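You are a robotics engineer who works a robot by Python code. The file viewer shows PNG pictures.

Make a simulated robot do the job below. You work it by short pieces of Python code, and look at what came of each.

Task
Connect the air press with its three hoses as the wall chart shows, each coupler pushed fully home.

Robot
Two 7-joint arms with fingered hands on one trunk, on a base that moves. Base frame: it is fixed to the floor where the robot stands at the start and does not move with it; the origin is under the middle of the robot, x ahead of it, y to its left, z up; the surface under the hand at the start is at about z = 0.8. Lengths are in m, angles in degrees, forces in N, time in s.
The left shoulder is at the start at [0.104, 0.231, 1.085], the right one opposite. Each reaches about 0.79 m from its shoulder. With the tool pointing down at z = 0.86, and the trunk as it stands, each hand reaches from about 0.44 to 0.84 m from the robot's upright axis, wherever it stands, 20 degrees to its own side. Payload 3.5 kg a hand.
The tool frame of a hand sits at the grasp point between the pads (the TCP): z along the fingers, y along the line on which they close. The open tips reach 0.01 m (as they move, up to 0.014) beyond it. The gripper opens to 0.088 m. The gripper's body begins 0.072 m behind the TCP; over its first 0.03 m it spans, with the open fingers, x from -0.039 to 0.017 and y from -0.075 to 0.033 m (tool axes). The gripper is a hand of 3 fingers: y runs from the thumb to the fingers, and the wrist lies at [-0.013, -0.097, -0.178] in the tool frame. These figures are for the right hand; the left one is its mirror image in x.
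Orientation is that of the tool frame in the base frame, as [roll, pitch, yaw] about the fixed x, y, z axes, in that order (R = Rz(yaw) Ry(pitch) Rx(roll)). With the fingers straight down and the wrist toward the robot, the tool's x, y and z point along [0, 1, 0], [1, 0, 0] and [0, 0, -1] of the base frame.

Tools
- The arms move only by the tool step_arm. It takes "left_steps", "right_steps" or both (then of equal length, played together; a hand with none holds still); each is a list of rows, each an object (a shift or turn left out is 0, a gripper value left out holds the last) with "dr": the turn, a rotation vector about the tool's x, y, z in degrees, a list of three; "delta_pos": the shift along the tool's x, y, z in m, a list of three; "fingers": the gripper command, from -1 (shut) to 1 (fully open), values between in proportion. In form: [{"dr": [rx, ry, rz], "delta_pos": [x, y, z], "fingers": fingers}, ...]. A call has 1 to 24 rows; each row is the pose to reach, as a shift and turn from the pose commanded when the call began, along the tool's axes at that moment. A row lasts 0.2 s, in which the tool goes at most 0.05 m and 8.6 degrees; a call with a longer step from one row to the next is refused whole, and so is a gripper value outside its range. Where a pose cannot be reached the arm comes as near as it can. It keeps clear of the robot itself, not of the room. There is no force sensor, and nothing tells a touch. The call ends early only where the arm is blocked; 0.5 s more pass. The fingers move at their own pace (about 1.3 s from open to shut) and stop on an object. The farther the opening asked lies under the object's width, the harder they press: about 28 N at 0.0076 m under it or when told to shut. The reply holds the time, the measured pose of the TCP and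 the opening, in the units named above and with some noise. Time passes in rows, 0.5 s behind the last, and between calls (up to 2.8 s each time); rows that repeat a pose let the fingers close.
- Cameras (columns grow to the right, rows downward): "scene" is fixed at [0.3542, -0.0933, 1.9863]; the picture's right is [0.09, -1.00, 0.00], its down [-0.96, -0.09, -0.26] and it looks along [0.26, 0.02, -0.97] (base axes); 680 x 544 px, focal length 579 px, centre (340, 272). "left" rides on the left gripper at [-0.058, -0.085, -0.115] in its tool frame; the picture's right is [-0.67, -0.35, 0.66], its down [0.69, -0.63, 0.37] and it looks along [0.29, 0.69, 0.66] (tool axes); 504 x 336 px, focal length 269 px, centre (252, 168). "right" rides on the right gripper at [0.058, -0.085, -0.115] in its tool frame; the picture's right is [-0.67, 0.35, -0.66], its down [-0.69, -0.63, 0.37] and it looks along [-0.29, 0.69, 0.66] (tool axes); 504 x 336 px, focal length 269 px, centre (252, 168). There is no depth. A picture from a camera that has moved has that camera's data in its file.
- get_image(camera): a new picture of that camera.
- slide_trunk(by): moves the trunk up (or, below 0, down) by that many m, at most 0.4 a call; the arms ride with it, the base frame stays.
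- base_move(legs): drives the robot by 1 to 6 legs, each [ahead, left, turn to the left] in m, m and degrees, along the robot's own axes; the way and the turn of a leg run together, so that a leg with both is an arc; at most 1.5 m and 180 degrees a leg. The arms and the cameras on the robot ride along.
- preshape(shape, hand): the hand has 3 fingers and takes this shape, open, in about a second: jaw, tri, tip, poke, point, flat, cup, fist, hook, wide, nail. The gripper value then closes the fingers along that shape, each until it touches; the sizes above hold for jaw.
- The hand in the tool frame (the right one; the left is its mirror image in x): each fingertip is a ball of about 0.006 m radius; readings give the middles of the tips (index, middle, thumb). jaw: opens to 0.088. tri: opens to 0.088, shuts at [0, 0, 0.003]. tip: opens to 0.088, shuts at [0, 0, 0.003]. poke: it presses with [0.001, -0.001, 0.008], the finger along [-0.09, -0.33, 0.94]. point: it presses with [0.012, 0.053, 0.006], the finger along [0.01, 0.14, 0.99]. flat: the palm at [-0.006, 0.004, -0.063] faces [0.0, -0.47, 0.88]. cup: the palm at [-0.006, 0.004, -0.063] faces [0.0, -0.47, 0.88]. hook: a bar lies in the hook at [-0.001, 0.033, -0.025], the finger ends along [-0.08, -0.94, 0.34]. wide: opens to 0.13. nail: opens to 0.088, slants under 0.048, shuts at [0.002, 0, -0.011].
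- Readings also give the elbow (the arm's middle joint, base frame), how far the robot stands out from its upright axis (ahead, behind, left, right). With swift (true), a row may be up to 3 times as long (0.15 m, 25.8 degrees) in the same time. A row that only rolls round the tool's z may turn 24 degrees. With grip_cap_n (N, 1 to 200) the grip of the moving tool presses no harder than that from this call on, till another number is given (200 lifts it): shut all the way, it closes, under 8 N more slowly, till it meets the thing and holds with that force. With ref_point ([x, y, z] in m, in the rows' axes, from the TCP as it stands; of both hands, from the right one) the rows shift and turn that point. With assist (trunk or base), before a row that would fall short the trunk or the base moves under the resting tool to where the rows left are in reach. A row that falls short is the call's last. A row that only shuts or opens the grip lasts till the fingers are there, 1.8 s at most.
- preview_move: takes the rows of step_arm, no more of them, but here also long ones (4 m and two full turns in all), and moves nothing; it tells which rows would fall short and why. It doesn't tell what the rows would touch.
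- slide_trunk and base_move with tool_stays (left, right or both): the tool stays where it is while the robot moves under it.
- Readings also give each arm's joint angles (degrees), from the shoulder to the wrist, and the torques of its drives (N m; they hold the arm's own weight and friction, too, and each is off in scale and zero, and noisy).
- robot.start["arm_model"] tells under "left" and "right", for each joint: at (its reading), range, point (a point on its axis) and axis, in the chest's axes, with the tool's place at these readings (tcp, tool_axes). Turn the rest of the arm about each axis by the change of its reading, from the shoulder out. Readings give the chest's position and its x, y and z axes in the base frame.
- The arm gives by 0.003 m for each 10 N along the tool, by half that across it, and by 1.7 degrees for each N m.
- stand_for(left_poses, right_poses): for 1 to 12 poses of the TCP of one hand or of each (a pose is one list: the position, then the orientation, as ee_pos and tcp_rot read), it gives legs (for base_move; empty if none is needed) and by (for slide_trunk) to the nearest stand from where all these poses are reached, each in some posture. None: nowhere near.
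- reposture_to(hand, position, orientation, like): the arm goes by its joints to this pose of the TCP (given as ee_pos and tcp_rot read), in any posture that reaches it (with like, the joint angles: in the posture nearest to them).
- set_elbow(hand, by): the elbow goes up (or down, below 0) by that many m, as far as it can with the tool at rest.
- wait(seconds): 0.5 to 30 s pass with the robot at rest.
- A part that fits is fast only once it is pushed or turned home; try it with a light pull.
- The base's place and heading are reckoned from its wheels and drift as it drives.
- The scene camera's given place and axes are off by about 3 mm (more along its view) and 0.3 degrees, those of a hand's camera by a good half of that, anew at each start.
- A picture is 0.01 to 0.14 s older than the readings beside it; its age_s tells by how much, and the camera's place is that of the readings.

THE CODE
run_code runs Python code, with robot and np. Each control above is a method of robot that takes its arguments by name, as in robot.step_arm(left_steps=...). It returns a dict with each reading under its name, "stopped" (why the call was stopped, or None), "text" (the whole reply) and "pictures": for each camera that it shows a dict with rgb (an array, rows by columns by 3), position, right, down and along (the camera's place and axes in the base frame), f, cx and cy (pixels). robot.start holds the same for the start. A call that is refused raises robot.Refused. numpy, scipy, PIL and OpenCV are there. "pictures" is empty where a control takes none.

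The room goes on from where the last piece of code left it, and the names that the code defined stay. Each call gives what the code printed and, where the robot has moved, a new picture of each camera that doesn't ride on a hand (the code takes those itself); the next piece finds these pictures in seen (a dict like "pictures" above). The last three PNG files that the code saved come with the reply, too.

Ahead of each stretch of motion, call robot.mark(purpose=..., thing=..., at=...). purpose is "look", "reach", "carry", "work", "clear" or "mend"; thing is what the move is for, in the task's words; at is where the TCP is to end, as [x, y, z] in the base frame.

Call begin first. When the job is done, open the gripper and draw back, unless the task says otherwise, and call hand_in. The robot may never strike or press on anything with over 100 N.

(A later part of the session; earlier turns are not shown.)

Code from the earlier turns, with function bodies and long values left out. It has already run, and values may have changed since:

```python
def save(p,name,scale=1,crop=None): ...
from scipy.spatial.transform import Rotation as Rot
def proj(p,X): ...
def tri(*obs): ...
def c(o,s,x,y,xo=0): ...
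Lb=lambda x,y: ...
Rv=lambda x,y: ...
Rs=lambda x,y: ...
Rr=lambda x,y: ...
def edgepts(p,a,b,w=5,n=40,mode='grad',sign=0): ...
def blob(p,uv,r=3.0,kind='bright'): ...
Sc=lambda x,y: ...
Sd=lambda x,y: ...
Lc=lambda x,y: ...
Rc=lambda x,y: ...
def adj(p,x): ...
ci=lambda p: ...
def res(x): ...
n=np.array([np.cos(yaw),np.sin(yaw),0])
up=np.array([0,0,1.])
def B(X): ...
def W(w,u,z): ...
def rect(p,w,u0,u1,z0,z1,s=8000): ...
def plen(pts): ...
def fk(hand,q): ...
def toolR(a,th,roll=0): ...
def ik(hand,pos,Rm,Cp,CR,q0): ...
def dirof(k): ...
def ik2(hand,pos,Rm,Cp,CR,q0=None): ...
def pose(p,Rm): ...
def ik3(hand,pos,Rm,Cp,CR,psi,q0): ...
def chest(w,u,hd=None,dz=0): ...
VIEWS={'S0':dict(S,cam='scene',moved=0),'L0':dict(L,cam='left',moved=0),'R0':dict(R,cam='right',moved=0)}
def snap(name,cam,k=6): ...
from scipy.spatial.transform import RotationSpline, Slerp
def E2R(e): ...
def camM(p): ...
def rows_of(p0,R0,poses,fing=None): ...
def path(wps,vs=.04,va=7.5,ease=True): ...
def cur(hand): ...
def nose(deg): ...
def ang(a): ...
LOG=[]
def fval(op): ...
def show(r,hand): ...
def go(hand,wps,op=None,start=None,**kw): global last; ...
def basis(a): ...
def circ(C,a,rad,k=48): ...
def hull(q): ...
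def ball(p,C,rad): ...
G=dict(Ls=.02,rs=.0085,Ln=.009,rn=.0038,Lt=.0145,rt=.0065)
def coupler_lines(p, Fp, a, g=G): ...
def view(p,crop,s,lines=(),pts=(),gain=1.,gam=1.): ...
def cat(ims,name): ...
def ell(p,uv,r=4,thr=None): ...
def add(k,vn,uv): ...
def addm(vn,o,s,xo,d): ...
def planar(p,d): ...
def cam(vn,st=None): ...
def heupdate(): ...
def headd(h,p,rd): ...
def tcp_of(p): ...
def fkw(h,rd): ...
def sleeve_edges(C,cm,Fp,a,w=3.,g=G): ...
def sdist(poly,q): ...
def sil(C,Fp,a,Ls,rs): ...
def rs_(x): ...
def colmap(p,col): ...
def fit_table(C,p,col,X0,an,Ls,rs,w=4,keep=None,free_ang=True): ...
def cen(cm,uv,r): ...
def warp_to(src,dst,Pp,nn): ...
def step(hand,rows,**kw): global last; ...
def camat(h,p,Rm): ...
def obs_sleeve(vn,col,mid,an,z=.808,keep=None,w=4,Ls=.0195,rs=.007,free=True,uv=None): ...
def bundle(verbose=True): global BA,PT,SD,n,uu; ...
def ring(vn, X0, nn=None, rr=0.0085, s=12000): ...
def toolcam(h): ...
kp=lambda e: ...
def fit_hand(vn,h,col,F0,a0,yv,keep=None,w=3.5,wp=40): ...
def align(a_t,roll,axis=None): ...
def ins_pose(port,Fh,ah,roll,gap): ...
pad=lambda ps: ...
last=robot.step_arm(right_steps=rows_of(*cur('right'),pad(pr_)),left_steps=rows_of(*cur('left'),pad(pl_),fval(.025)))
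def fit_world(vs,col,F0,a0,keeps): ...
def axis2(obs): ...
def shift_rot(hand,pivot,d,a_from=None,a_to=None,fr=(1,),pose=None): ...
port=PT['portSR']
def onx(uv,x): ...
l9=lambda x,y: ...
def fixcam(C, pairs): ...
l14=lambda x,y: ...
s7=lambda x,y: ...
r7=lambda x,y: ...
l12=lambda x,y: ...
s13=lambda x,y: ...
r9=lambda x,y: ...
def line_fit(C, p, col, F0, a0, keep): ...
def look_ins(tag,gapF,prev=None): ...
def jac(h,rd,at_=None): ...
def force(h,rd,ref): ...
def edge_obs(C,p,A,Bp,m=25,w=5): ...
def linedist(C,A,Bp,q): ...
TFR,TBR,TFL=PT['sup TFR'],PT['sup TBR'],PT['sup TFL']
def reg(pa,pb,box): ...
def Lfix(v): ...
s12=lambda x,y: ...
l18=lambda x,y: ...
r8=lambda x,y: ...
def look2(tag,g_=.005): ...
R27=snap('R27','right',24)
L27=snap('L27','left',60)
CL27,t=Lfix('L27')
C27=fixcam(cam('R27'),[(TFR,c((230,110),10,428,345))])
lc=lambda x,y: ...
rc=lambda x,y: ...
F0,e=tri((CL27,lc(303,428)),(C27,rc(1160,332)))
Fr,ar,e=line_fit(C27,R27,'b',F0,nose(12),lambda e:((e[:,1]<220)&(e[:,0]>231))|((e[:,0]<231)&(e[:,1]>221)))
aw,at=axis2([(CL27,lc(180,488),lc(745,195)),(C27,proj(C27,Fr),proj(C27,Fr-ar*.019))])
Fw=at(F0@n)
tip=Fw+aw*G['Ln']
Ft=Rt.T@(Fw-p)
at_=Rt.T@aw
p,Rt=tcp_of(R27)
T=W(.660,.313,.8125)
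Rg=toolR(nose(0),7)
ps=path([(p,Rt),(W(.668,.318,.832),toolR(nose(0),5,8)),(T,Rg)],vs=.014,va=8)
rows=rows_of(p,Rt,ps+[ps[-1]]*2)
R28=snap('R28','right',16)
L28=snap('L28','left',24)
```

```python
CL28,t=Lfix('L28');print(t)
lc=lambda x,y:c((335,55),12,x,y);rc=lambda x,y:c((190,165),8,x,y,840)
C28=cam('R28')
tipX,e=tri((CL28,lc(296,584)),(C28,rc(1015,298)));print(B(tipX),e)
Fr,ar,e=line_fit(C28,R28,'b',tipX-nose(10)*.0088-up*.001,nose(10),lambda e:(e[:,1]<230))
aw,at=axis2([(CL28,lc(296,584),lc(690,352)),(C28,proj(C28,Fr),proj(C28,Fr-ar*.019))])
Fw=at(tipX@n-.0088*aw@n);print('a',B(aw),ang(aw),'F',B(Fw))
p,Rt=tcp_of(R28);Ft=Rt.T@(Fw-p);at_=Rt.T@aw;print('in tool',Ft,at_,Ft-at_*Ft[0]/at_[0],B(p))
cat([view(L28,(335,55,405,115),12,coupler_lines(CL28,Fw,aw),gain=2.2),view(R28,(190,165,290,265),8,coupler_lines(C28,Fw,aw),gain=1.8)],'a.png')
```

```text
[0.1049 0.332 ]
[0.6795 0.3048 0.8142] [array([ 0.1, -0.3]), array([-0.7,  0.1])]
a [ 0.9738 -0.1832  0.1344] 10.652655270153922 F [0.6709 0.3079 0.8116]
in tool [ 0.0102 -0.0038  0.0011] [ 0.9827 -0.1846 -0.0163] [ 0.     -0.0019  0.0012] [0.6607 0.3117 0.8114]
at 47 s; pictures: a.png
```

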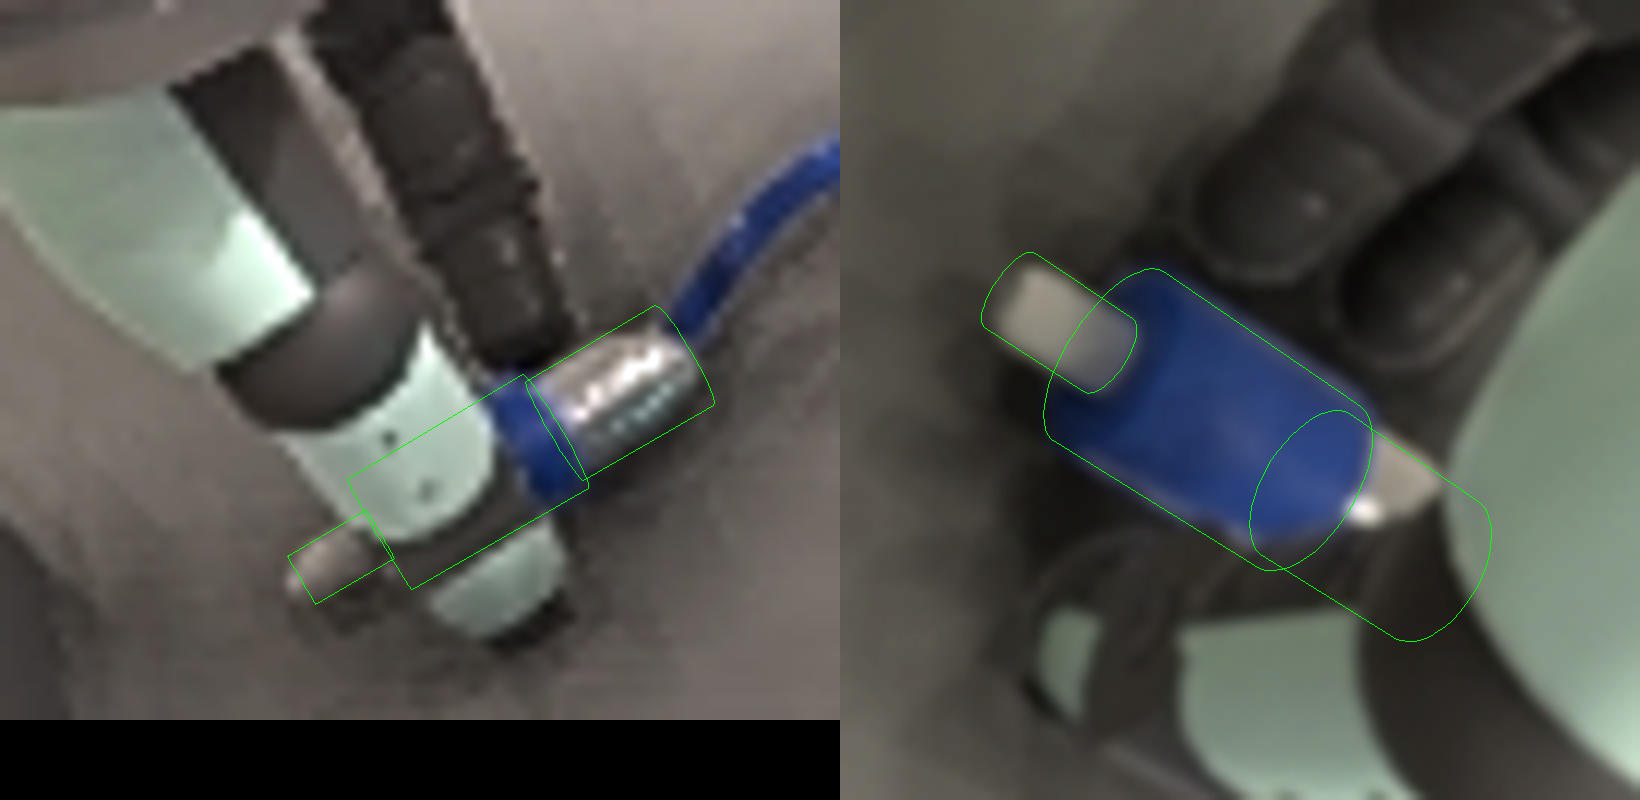

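```python
Rr_=snap('R29','right',12);Ll=snap('L29','left',24);Ss_=snap('S29','scene',12)
save(Ss_,'s.png',2)
cat([view(Rr_,(0,0,504,336),2,gain=1.6)],'r.png')
cat([view(Ll,(0,0,504,336),2,gain=1.6)],'l.png')
```

```text
at 47 s; pictures: s.png, r.png, l.png
```

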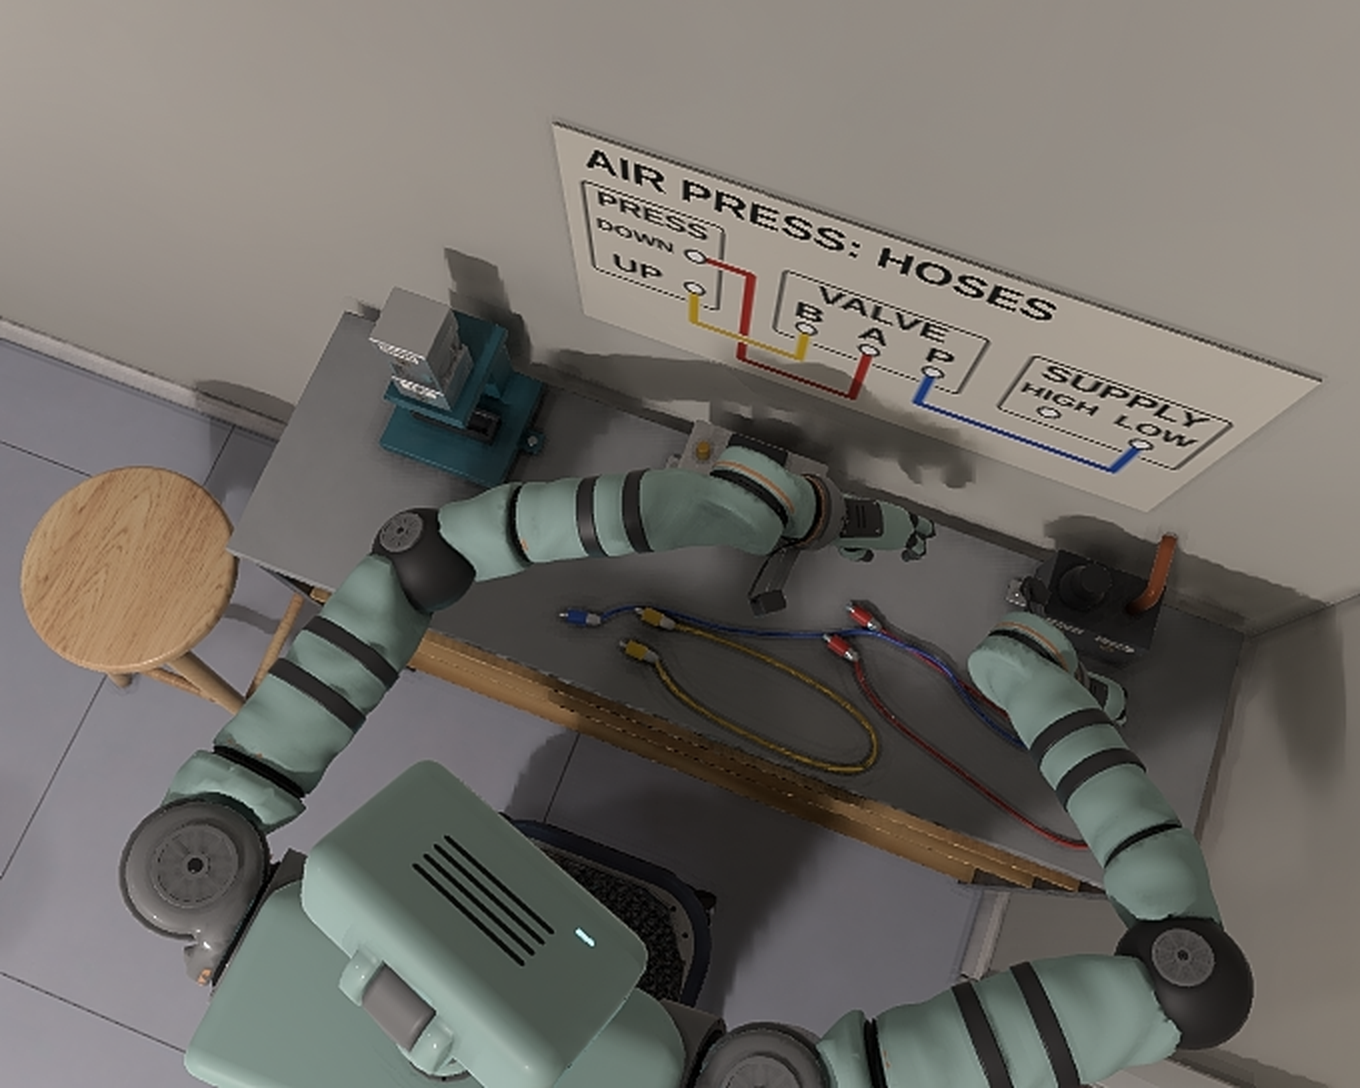

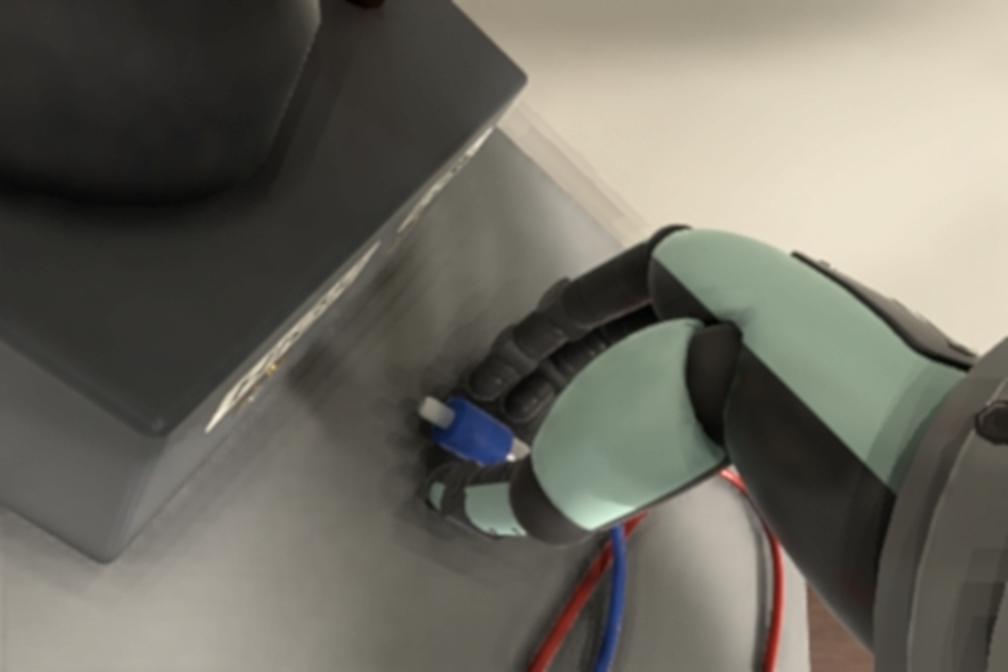

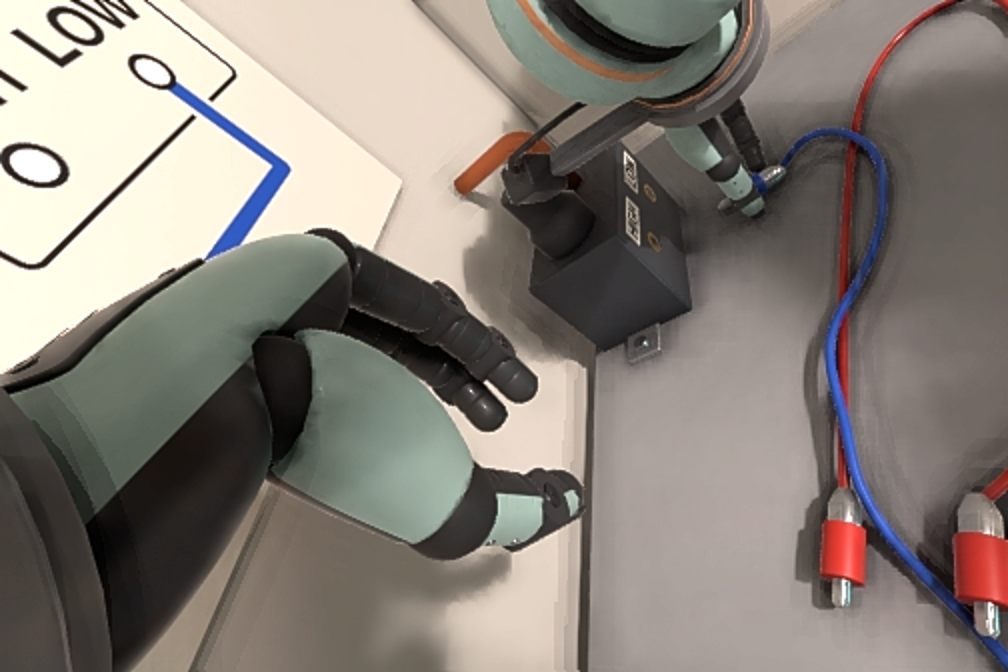

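```python
Ll=snap('L29','left',60)
ims=[view(Ll,(312,84,340,132),18,gain=2.4)]
for vn in ['L1','L2','L3','L7','L14','R1','R2','R3','R4']:
    C=cam(vn)
    for nm,X in [('B',W(.7122,-.1217,.8397)),('A',W(.7123,-.0738,.8397)),('P',W(.7123,-.0258,.8397)),('LOW',port),('UP',W(.686,-.398,.936)),('DN',W(.686,-.398,1.019))]:
        uv=proj(C,X);d=X-C['position']
        if 0<uv[0]<504 and 0<uv[1]<336 and d@C['along']>0: print(vn,nm,uv.round(0),'dist',np.linalg.norm(d).round(3),'inc',np.degrees(np.arccos(d@n/np.linalg.norm(d))).round(0))
cat(ims,'a.png')
```

```text
L1 B [462. 196.] dist 0.504 inc 74.0
L1 A [492. 175.] dist 0.512 inc 74.0
L1 UP [299. 311.] dist 0.453 inc 76.0
L1 DN [263. 311.] dist 0.385 inc 73.0
L2 B [461. 196.] dist 0.506 inc 74.0
L2 A [491. 175.] dist 0.515 inc 74.0
L2 UP [299. 310.] dist 0.454 inc 75.0
L2 DN [264. 309.] dist 0.386 inc 73.0
L3 B [461. 196.] dist 0.506 inc 74.0
L3 A [491. 175.] dist 0.515 inc 74.0
L3 UP [299. 310.] dist 0.454 inc 75.0
L3 DN [264. 309.] dist 0.386 inc 73.0
L7 B [461. 196.] dist 0.506 inc 74.0
L7 A [491. 175.] dist 0.514 inc 74.0
L7 UP [299. 310.] dist 0.454 inc 75.0
L7 DN [264. 310.] dist 0.387 inc 73.0
L14 LOW [325.  96.] dist 0.393 inc 73.0
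R1 P [ 27. 154.] dist 0.584 inc 71.0
R1 LOW [182. 275.] dist 0.601 inc 71.0
R2 B [448. 296.] dist 0.295 inc 42.0
R3 B [471. 302.] dist 0.287 inc 40.0
R4 B [492. 299.] dist 0.279 inc 38.0
at 47 s; pictures: a.png
```

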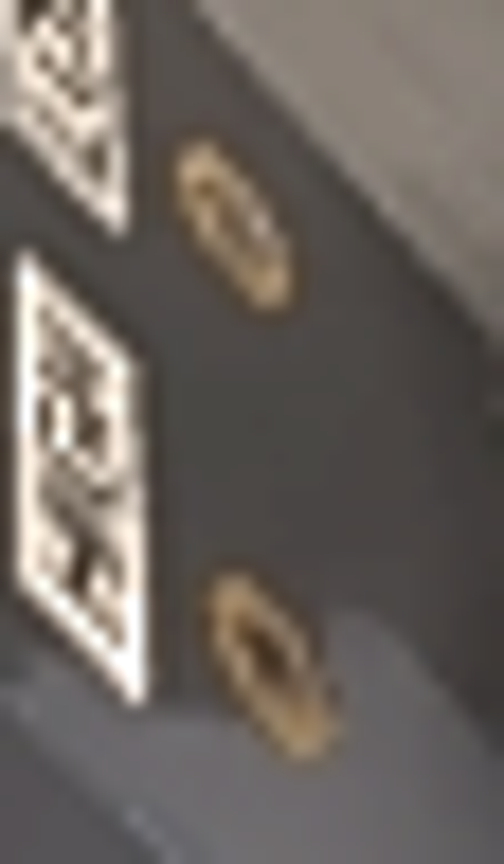

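```python
best=[]
for vn in VIEWS:
    if vn[0]=='S':continue
    C=cam(vn)
    for nm,X in [('B',W(.7122,-.1217,.8397)),('A',W(.7123,-.0738,.8397)),('P',W(.7123,-.0258,.8397)),('LOW',port),('HI',PT['portSL'])]:
        uv=proj(C,X);d=X-C['position']
        if 8<uv[0]<496 and 8<uv[1]<328 and d@C['along']>0:
            inc=np.degrees(np.arccos(d@n/np.linalg.norm(d)));z=d@C['along']
            best.append((np.cos(np.radians(inc))**.5/z,vn,nm,uv.round(0),round(z,3),round(inc)))
best.sort(key=lambda t:-t[0])
for b in best[:25]:print(b)
ims=[]
for b in best[:8]:
    x,y=b[3].astype(int);ims.append(view(VIEWS[b[1]],(x-14,y-14,x+14,y+14),8,gain=2))
cat(ims,'a.png')
```

```text
code77:9: RuntimeWarning: invalid value encountered in scalar power
  best.append((np.cos(np.radians(inc))**.5/z,vn,nm,uv.round(0),round(z,3),round(inc)))
(np.float64(4.521334858347084), 'R4', 'B', array([492., 299.]), np.float64(0.196), 38)
(np.float64(4.508004025883457), 'R5', 'B', array([492., 302.]), np.float64(0.196), 39)
(np.float64(4.40619138580542), 'R6', 'B', array([484., 303.]), np.float64(0.2), 39)
(np.float64(4.213991714529034), 'R3b', 'B', array([471., 303.]), np.float64(0.207), 40)
(np.float64(4.212609124959051), 'R3', 'B', array([471., 302.]), np.float64(0.207), 40)
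(np.float64(4.069410855514634), 'R9', 'B', array([428., 237.]), np.float64(0.222), 36)
(np.float64(4.055029732507628), 'R10', 'B', array([428., 237.]), np.float64(0.222), 36)
(np.float64(4.04767379310407), 'R8', 'B', array([426., 241.]), np.float64(0.222), 36)
(np.float64(3.8954605821600268), 'R9', 'A', array([463., 284.]), np.float64(0.221), 42)
(np.float64(3.881212862016959), 'R10', 'A', array([462., 284.]), np.float64(0.222), 42)
(np.float64(3.8737453605933165), 'R8', 'A', array([460., 288.]), np.float64(0.221), 43)
(np.float64(3.868356737929538), 'R2', 'B', array([448., 296.]), np.float64(0.222), 42)
(np.float64(3.7667278836264617), 'R11', 'B', array([403., 244.]), np.float64(0.236), 38)
(np.float64(3.621107320229367), 'R12', 'B', array([168.,  96.]), np.float64(0.226), 48)
(np.float64(3.6117270617915955), 'R11', 'A', array([436., 289.]), np.float64(0.235), 44)
(np.float64(3.45004732780149), 'R12', 'A', array([216., 127.]), np.float64(0.238), 47)
(np.float64(3.2336530516327615), 'R12', 'P', array([260., 156.]), np.float64(0.25), 49)
(np.float64(3.2237401987523335), 'R13', 'HI', array([192.,  82.]), np.float64(0.2), 65)
(np.float64(3.20488381551556), 'R7', 'B', array([251., 168.]), np.float64(0.261), 46)
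(np.float64(3.0873302534753355), 'R7', 'A', array([289., 198.]), np.float64(0.266), 48)
(np.float64(2.9363058074314634), 'R7', 'P', array([325., 227.]), np.float64(0.271), 51)
(np.float64(2.8316247047468406), 'R13', 'LOW', array([246.,  54.]), np.float64(0.218), 68)
(np.float64(1.9055395845942888), 'R12', 'HI', array([461., 283.]), np.float64(0.324), 68)
(np.float64(1.7443066989537221), 'R12', 'LOW', array([487., 300.]), np.float64(0.337), 70)
(np.float64(1.727669713751271), 'L14', 'HI', array([327., 121.]), np.float64(0.334), 71)
at 47 s; pictures: a.png
```

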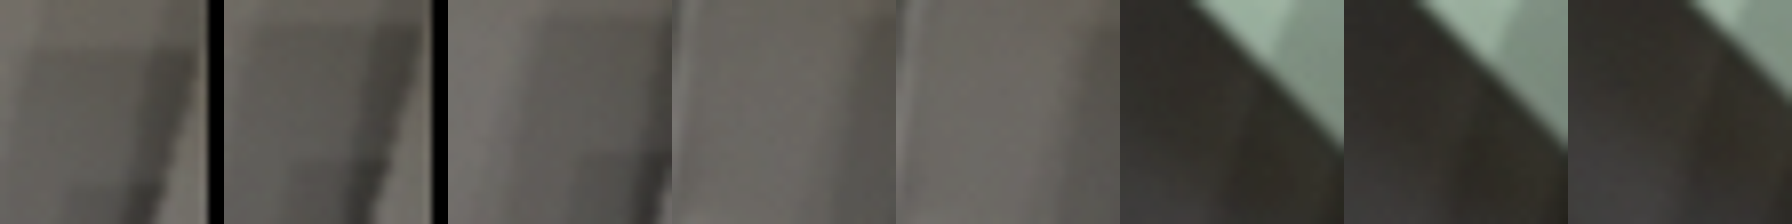

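```python
ims=[]
for b in best[:25]:
    if b[1] in('R12','R13','R7') :
        x,y=b[3].astype(int);X={'B':W(.7122,-.1217,.8397),'A':W(.7123,-.0738,.8397),'P':W(.7123,-.0258,.8397),'LOW':port,'HI':PT['portSL']}[b[2]]
        C=cam(b[1]);ims.append(view(VIEWS[b[1]],(x-14,y-14,x+14,y+14),12,gain=1.8,lines=[hull(proj(C,circ(X,n,.003)))]));print(b[1:3])
cat(ims[:5],'a.png');cat(ims[5:10],'b.png')
```

```text
('R12', 'B')
('R12', 'A')
('R12', 'P')
('R13', 'HI')
('R7', 'B')
('R7', 'A')
('R7', 'P')
('R13', 'LOW')
('R12', 'HI')
('R12', 'LOW')
at 47 s; pictures: a.png, b.png
```

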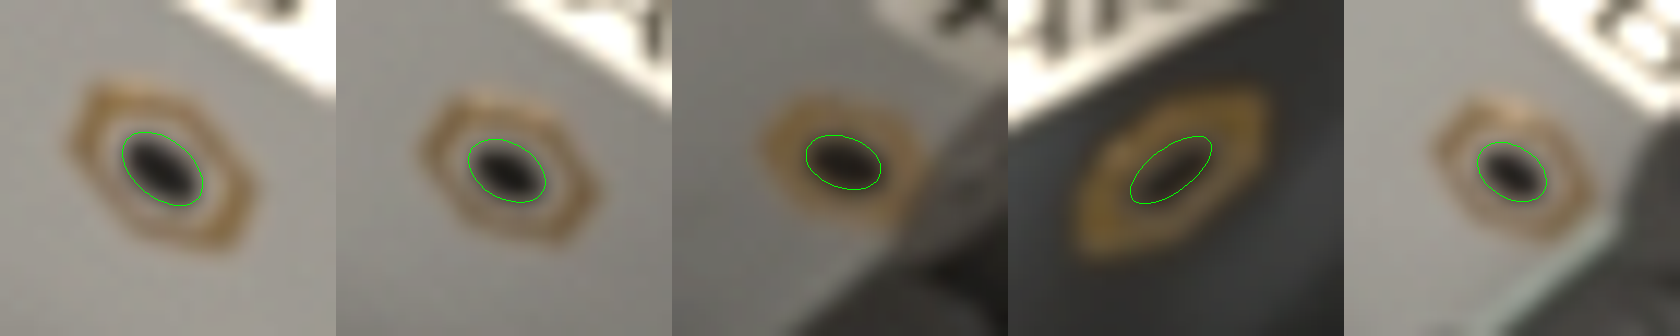

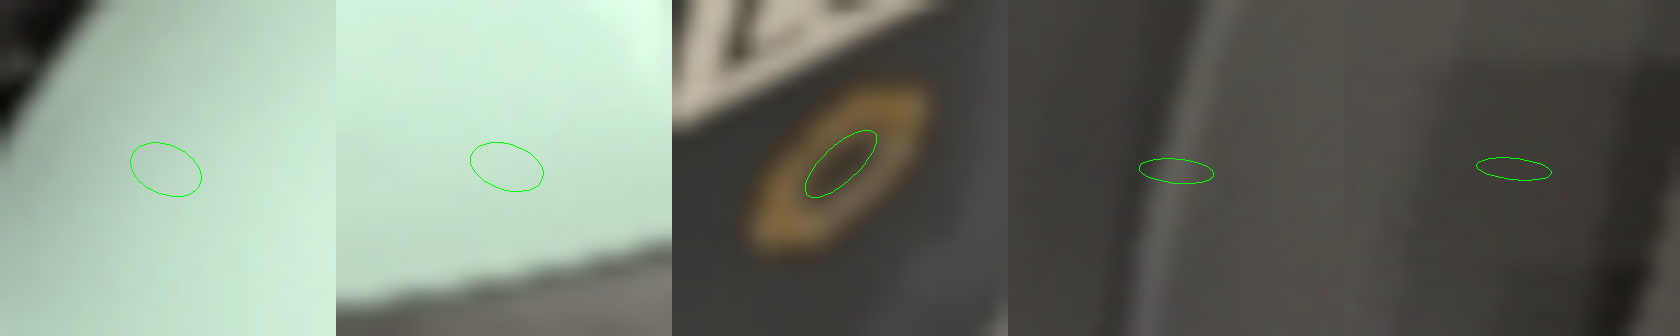

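```python
Fw_=W(0.6709,0.3079,0.8116)
Rg=toolR(nose(10.7),13);pg=Fw_-Rg@np.array([.015,0,.0034]);pg[2]=.8112;print(B(pg))
robot.mark(purpose='mend',thing='blue hose coupler for SUPPLY LOW',at=[float(v) for v in pg])
p0,R0_=cur('right')
sl=Slerp([0,1],Rot.from_matrix([R0_,Rg]))
poses=[(p0+(pg-p0)*.5+up*.0022,sl(.5).as_matrix()),(pg+up*.001,Rg),(pg,Rg)]
rows=rows_of(p0,R0_,poses)
print(robot.preview_move(right_steps=rows)['text'][:200])
step('right',rows)
Rr_=snap('R30','right',12)
pt,Rt=tcp_of(Rr_);F0=Rt.T@(Fw_-pt);a0=Rt.T@(nose(10.7)*np.cos(.134)+up*np.sin(.134));print(F0,a0)
cat([view(Rr_,(190,170,290,260),9,coupler_lines(toolcam('right'),F0,a0),gain=2.2)],'a.png')
```

```text
[0.6558 0.3108 0.8112]
every row is in reach
right fingertips at the last pose, as now bent (base frame): [[0.552, -0.494, 0.811], [0.538, -0.496, 0.809], [0.549, -0.458, 0.811]]
t 47.6 stopped None right B [0.656  0.3097 0.8127] rot [180.0, -12.7, -4.9] open 0.0237 
 tips [[0.004, 0.0181, 0.0035], [-0.0095, 0.0178, 0.0028], [0.0007, -0.0173, 0.003]] 
 q [98.5, 87.0, -105.1, 111.7, 82.2, -91.4, 168.9] elbow [0.381 0.374 1.129] tq [5.94, 4.71, 4.86, -0.48, -0.14, -0.4, 0.03] chest [0.1931, 0.063, 1.0624]
[0.0162 0.0011 0.0045] [0.9962 0.0014 0.0869]
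at 48 s; pictures: scene, a.png
```

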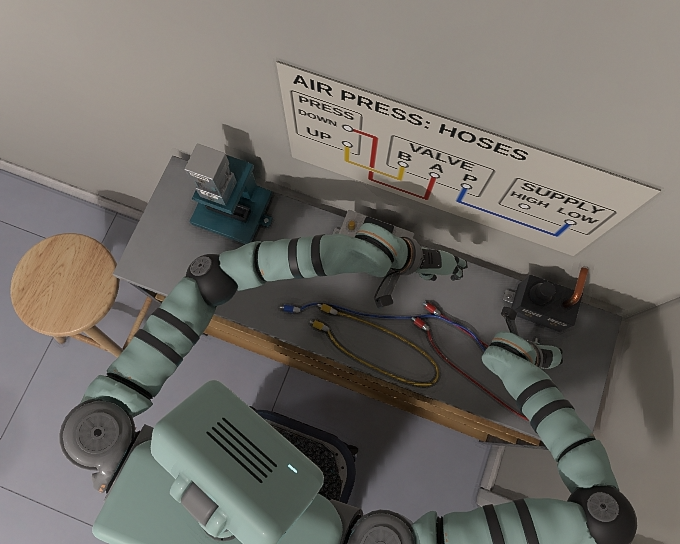

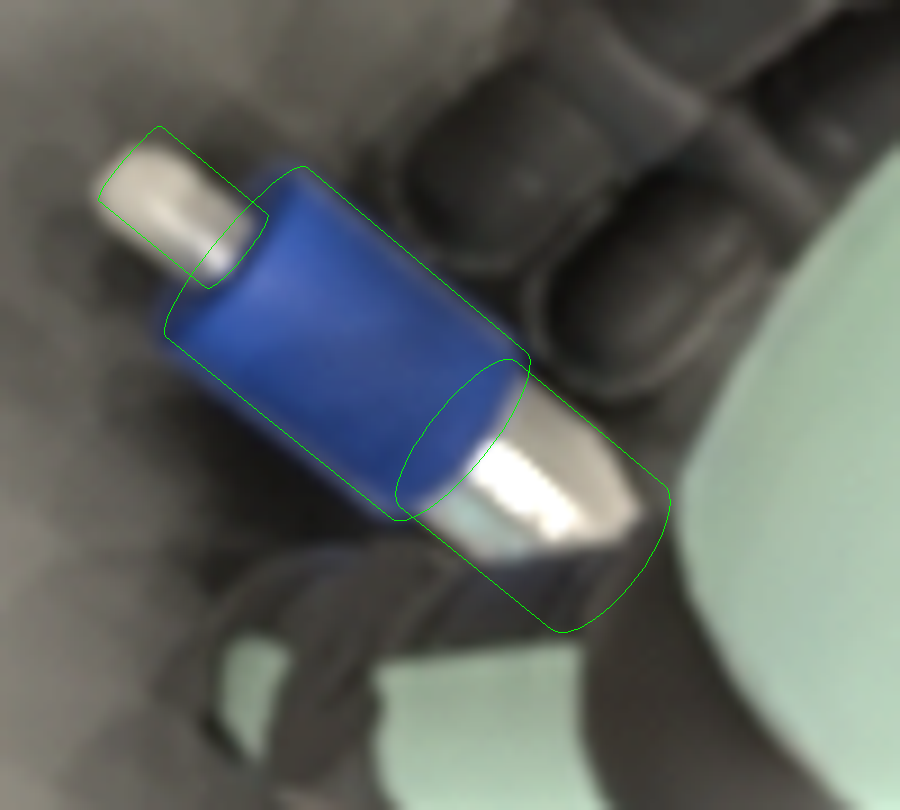

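```python
print(B(pt))
rows=[{'delta_pos':[-.0001,0,.0006],'dr':[0,-1.2,0],'fingers':-1}]*2
step('right',rows,grip_cap_n=10)
Rr_=snap('R31','right',12)
Fh,ah,e=fit_hand('R31','right','b',F0-[0,.001,0],a0,0.0)
cat([view(Rr_,(190,170,290,260),9,coupler_lines(toolcam('right'),Fh,ah),gain=2.2)],'a.png')
print(B(tcp_of(Rr_)[0]))
```

```text
[0.6542 0.3099 0.8124]
t 48.5 stopped None right B [0.6552 0.3113 0.8151] rot [179.8, -11.7, -4.8] open 0.0039 
 tips [[0.0049, 0.0088, 0.0053], [-0.0097, 0.0104, 0.0033], [0.0001, -0.0131, 0.0031]] 
 q [98.8, 86.5, -105.1, 111.0, 83.4, -92.2, 168.2] elbow [0.382 0.374 1.128] tq [5.66, 3.93, 4.51, -0.28, 0.07, -0.09, -0.04] chest [0.1925, 0.063, 1.0626]
R31 F [ 0.0134 -0.0001  0.0128] a [ 0.9516 -0.005   0.3072] at x=0 [ 0.     -0.      0.0084] res 0.31
[0.6523 0.311  0.8136]
at 49 s; pictures: scene, a.png
```

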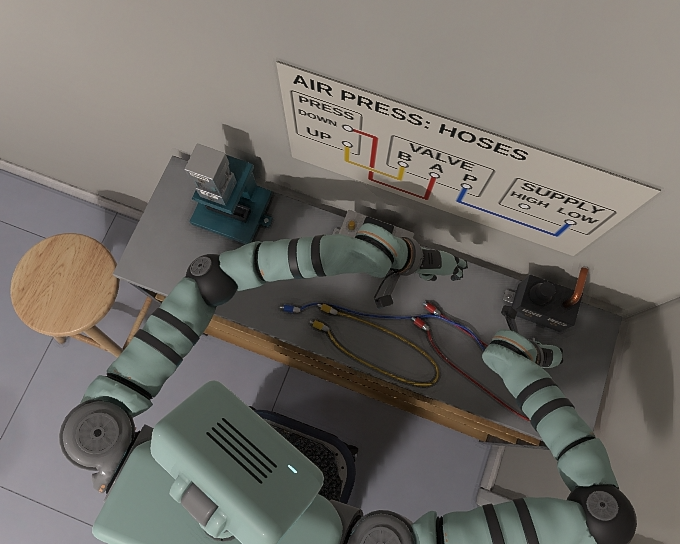

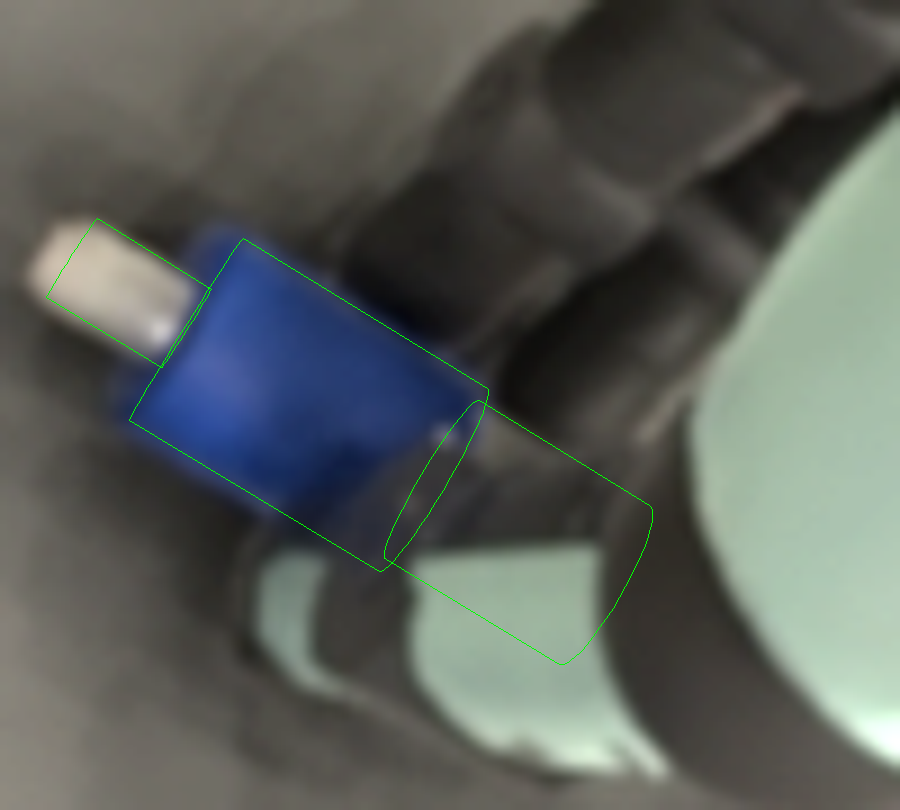

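```python
def rd_avg(k=30,camn='right'):
    rs_=[robot.get_image(camera=camn) for _ in range(k)]
    out={}
    for key in rs_[0]:
        if key in('pictures','text','stopped') : continue
        try:
            a=np.array([r_[key] for r_ in rs_],float);out[key]=a.mean(0);out[key+'_sd']=a.std(0)
        except Exception: pass
    return out
ra=rd_avg(30)
for k in ra:
    if k.startswith('right') or k=='t':print(k,ra[k])
Ll=snap('L31','left',40);C,t=Lfix('L31');print(t)
pt,Rt=tcp_of(VIEWS['R31'])
ims=[]
for yv in (0,-.002):
    Fh,ah,e=fit_hand('R31','right','b',np.array([.0155,yv,.0128+1.47*yv]),ah,yv)
    ims.append(view(Ll,(355,70,405,115),14,coupler_lines(C,pt+Rt@Fh,Rt@ah),gain=2.2));print(B(pt+Rt@Fh),B(Rt@ah))
cat(ims,'a.png')
cat([view(VIEWS['R31'],(190,170,290,260),9,coupler_lines(toolcam('right'),Fh,ah),gain=2.8)],'b.png')
```

```text
[0.0212 0.418 ]
R31 F [ 0.0134 -0.0001  0.0127] a [ 0.9525 -0.0096  0.3043] at x=0 [0.     0.     0.0084] res 0.31
[0.6677 0.308  0.8039] [ 0.9755 -0.1933 -0.1054]
R31 F [ 0.0144 -0.0022  0.0101] a [ 0.9497 -0.0111  0.3128] at x=0 [ 0.     -0.002   0.0054] res 0.24
[0.6677 0.3059 0.8066] [ 0.9742 -0.1945 -0.1143]
at 49 s; pictures: a.png, b.png
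```

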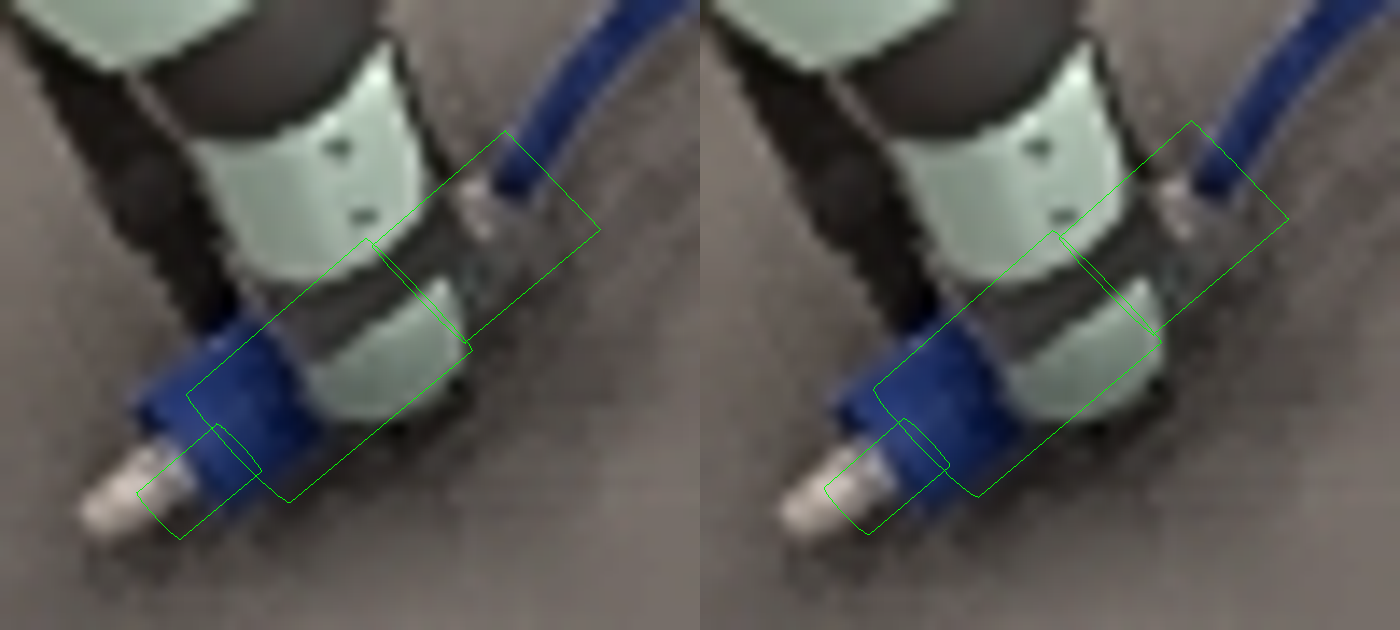

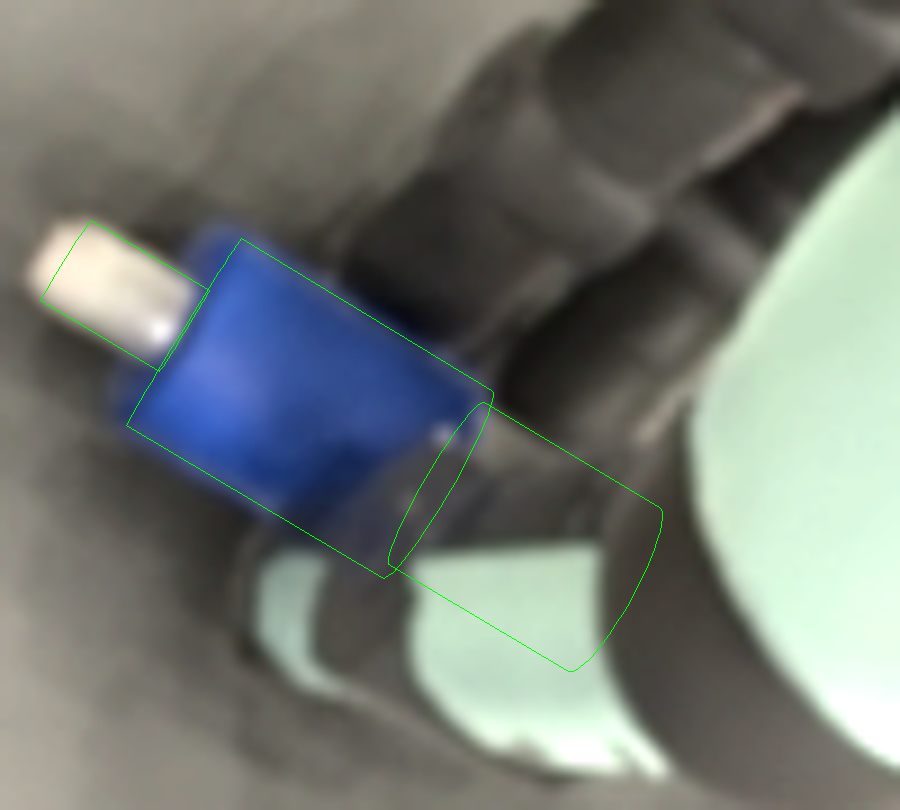

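```python
r_=robot.get_image(camera='right');print(r_.keys(), r_['text'][:600])
CR=cam('R31')
tipR=c((190,170),9,55,255);frR=c((190,170),9,165,318)
tipL=c((355,70),14,98,520);frL=c((355,70),14,185,460)
for a_,b_ in((tipR,tipL),(frR,frL)):
    X=tri((CR,a_),(C,b_));print(X)
    X=X[0] if isinstance(X,tuple) else X
    print(B(X),Rt.T@(X-pt))
a_,f_=axis2([(CR,tipR,c((190,170),9,440,480)),(C,tipL,c((355,70),14,500,215))]);print(B(a_),Rt.T@a_,B(f_(.67)),Rt.T@(f_(.655)-pt))
```

```text
dict_keys(['stopped', 'text', 'taken', 'pictures']) taken
(array([ 0.5721, -0.4708,  0.8116]), [array([-2. , -0.6]), array([ 0.6, -0.7])])
[0.6777 0.2996 0.8116] [ 0.0261 -0.0066  0.0075]
(array([ 0.5637, -0.4721,  0.8099]), [array([-1.4, -0.4]), array([ 0.4, -0.6])])
[0.6699 0.3031 0.8099] [ 0.0176 -0.0046  0.0075]
[ 0.9451 -0.3197  0.0681] [ 0.9813 -0.1392  0.1329] [0.67   0.3031 0.81  ] [ 0.0022 -0.0023  0.0053]
at 49 s; pictures: none, as the robot has not moved
```

```python
for i,r_ in enumerate(LOG):
    if 'right_opening' in r_ and r_['right_opening']<.02:
        print(i,r_['t'],B(r_['right_ee_pos']).round(4),r_['right_tcp_rot'],r_['right_opening'],(np.array(r_['right_fingertips'])*1e3).round(1).tolist())
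ims=[]
for vn in ['R19','R20','R21','R22','R23','R24','R25','R26','R27','R31']:
    ims.append(view(VIEWS[vn],(190,175,270,245),5,gain=2.4))
cat(ims[:5],'a.png');cat(ims[5:],'b.png')
```

```text
3 9.3 [ 0.5867 -0.272   0.8138] [-179.9, -12.1, 100.0] 0.009 [[4.4, 6.7, 3.0], [-9.2, 7.9, 3.3], [1.1, -11.5, 2.1]]
4 11.9 [ 0.5868 -0.2725  0.8121] [-179.9, -9.8, 100.0] 0.0078 [[5.5, 9.5, 3.3], [-9.5, 10.2, 2.6], [0.0, -10.4, 2.6]]
5 14.4 [ 0.6196 -0.1207  0.8985] [-179.9, -12.3, 77.0] 0.0 [[4.7, -1.7, 2.0], [-6.0, 4.2, 2.9], [-1.0, 2.8, 0.9]]
8 17.8 [ 0.5915 -0.2337  0.8097] [179.9, -5.5, 92.8] 0.0138 [[5.3, 9.6, 3.0], [-9.1, 12.6, 2.9], [-0.1, -13.9, 2.2]]
9 18.9 [ 0.5906 -0.2341  0.8317] [-180.0, -5.6, 92.8] 0.0112 [[4.9, 9.2, 2.8], [-9.6, 8.9, 3.3], [-0.2, -12.9, 1.8]]
10 21.3 [ 0.6205 -0.0434  0.8878] [-175.9, -10.2, 65.9] 0.0111 [[5.5, 7.6, 2.3], [-10.2, 7.9, 2.7], [-0.2, -12.9, 1.8]]
11 24.6 [0.6152 0.2333 0.8713] [-153.9, -16.2, -1.1] 0.0099 [[5.5, 7.6, 2.3], [-8.9, 7.4, 2.9], [-0.2, -12.9, 1.8]]
12 27.9 [0.6745 0.3278 0.8421] [-149.9, -1.3, -23.6] 0.008 [[3.2, 7.8, 3.1], [-8.9, 7.4, 2.9], [0.9, -13.0, 2.2]]
13 28.8 [0.6905 0.3287 0.8435] [-149.3, -5.0, -20.1] 0.0093 [[5.1, 7.8, 3.5], [-8.9, 7.4, 2.9], [-0.8, -13.3, 2.6]]
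14 29.7 [0.7004 0.3285 0.8454] [-149.3, -5.0, -19.9] 0.0032 [[4.9, 3.5, 3.2], [-8.4, 5.8, 3.1], [0.3, -6.8, 1.6]]
16 34.0 [0.6846 0.3262 0.8423] [-155.8, -2.1, -16.2] 0.0 [[5.0, 4.2, 4.1], [-9.2, 2.2, 2.2], [-0.7, -6.3, 1.9]]
18 36.7 [0.6892 0.3099 0.8112] [179.8, -9.0, -15.2] 0.0077 [[4.8, 10.9, 3.9], [-8.6, 10.8, 4.5], [0.6, -12.5, 3.5]]
19 38.4 [0.6882 0.3269 0.8441] [-155.9, -1.1, -16.0] 0.0088 [[4.8, 10.9, 3.9], [-8.4, 11.0, 2.6], [-0.2, -10.0, 1.4]]
20 39.0 [0.692  0.3237 0.8428] [-155.8, -1.0, -14.2] 0.0088 [[4.8, 10.9, 3.9], [-8.4, 11.0, 2.6], [-0.2, -10.0, 1.4]]
21 39.7 [0.6946 0.325  0.8441] [-155.9, -0.9, -14.3] 0.0088 [[4.8, 10.9, 3.9], [-8.4, 11.0, 2.6], [-0.2, -10.0, 1.4]]
22 40.4 [0.6971 0.3248 0.843 ] [-155.8, -0.9, -14.5] 0.0083 [[4.3, 9.4, 4.2], [-8.4, 11.0, 2.6], [-1.8, -10.2, 2.3]]
23 41.5 [0.7013 0.326  0.8428] [-156.0, -0.7, -14.5] 0.0067 [[3.5, 8.8, 3.4], [-10.4, 11.4, 3.4], [-5.6, -9.1, 1.7]]
24 42.6 [0.701  0.3257 0.8427] [-156.5, 2.3, -23.4] 0.0069 [[3.9, 9.7, 2.6], [-10.4, 12.9, 3.4], [-6.8, -7.4, 0.6]]
25 43.7 [0.6915 0.3246 0.8413] [-156.0, -1.4, -14.3] 0.0085 [[3.9, 9.7, 2.6], [-8.7, 11.1, 4.6], [-4.6, -9.7, 0.8]]
28 48.5 [0.6552 0.3113 0.8151] [179.8, -11.7, -4.8] 0.0039 [[4.9, 8.8, 5.3], [-9.7, 10.4, 3.3], [0.1, -13.1, 3.1]]
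at 49 s; pictures: a.png, b.png
```

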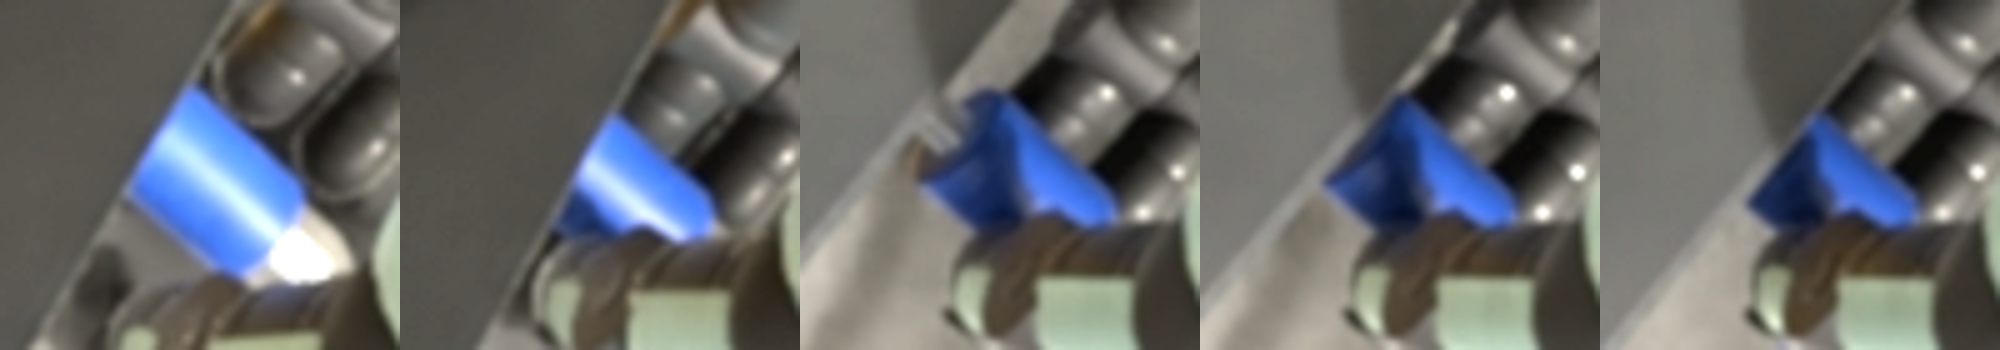

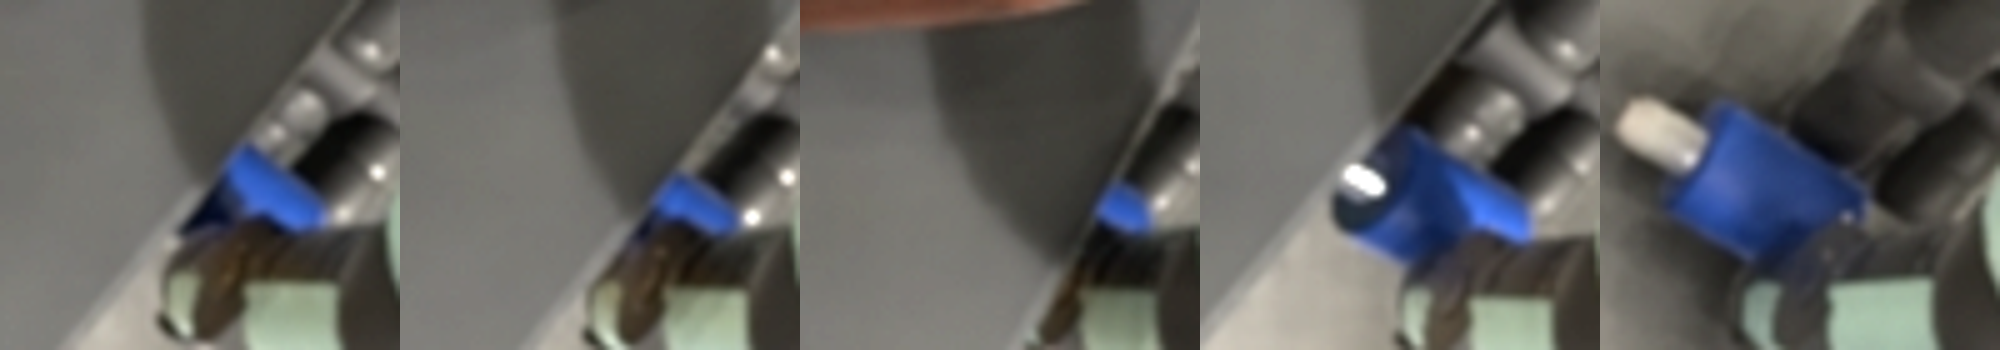

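```python
Fh=np.array([.0172,-.0042,.0075]);ah=np.array([.98,-.12,.15]);ah/=np.linalg.norm(ah)
p0,R0_=cur('right')
for roll in (18,24,30,36):
    pi_,Ri=ins_pose(port,Fh,ah,roll,.008)
    Rx=Rot.from_rotvec(-up*np.radians(6)).as_matrix()@Ri
    ps=path([(p0,R0_),(pi_,Ri)])+[(pi_+n*.02,Rx)]
    pv=robot.preview_move(right_steps=rows_of(p0,R0_,ps))
    Cn=camat('right',pi_,Ri)
    print(roll,B(pi_),len(ps),'cam',B(Cn['position']),'wrist',B(pi_+Ri@[-.013,-.097,-.178]),pv['text'][:400])
```

```text
18 [0.6772 0.3259 0.8452] 6 cam [0.7274 0.2873 0.9889] wrist [0.6494 0.2853 1.0423] every row is in reach
right fingertips at the last pose, as now bent (base frame): [[0.585, -0.51, 0.837], [0.573, -0.505, 0.835], [0.591, -0.489, 0.845]]
24 [0.6772 0.3262 0.8448] 7 cam [0.7274 0.3029 0.9918] wrist [0.6494 0.3065 1.0451] every row is in reach
right fingertips at the last pose, as now bent (base frame): [[0.586, -0.51, 0.836], [0.573, -0.504, 0.834], [0.591, -0.49, 0.845]]
30 [0.6772 0.3266 0.8444] 7 cam [0.7274 0.3188 0.993 ] wrist [0.6494 0.3279 1.0456] every row is in reach
right fingertips at the last pose, as now bent (base frame): [[0.586, -0.509, 0.835], [0.573, -0.504, 0.833], [0.591, -0.491, 0.846]]
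36 [0.6772 0.3269 0.844 ] 8 cam [0.7274 0.3347 0.9925] wrist [0.6494 0.3492 1.0439] every row is in reach
right fingertips at the last pose, as now bent (base frame): [[0.586, -0.509, 0.834], [0.573, -0.503, 0.832], [0.59, -0.491, 0.847]]
at 49 s; pictures: scene
```

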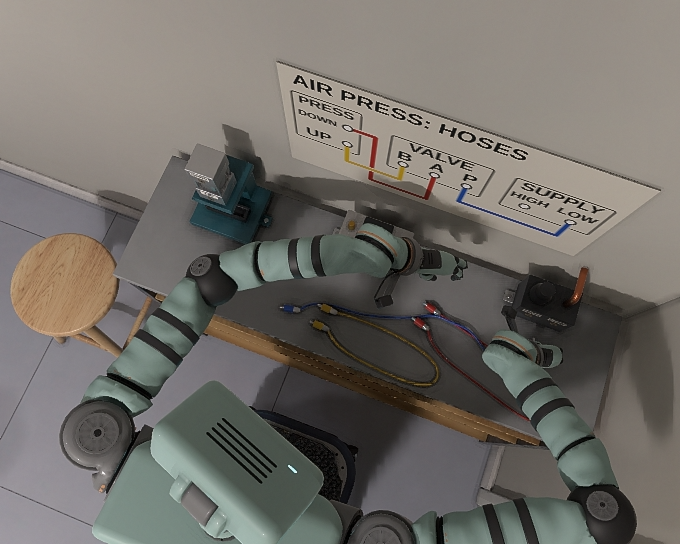

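```python
ROLL=26
pi_,Ri=ins_pose(port,Fh,ah,ROLL,.008)
robot.mark(purpose='carry',thing='blue hose coupler to SUPPLY LOW',at=[float(v) for v in pi_])
go('right',[(pi_,Ri)],va=8.4)
Rr_=snap('R32','right',12);Ll=snap('L32','left',40);Ss_=snap('S32','scene',12);C,t=Lfix('L32');print(t,B(tcp_of(Rr_)[0]))
Fi=port-n*(.008+G['Ln'])
cat([view(Ll,(316,64,366,108),16,coupler_lines(C,Fi,n),[proj(C,port)],gain=2.6),view(Rr_,(185,170,275,250),9,coupler_lines(toolcam('right'),Fh,ah),gain=2.2)],'a.png')
```

```text
t 50.3 stopped None right B [0.678  0.3254 0.8428] rot [-153.3, -4.8, -25.3] open 0.0006 
 tips [[0.0054, 0.0038, 0.0034], [-0.0085, 0.0059, 0.0026], [-0.0002, -0.0059, 0.0019]] 
 q [99.0, 88.0, -98.6, 89.0, 117.6, -85.7, 147.8] elbow [0.379 0.375 1.133] tq [6.28, 4.78, 5.09, -1.17, -0.08, -0.02, 0.04] chest [0.1927, 0.0628, 1.0625]
[0.0399 0.2092] [0.676  0.325  0.8413]
at 52 s; pictures: scene, a.png
```

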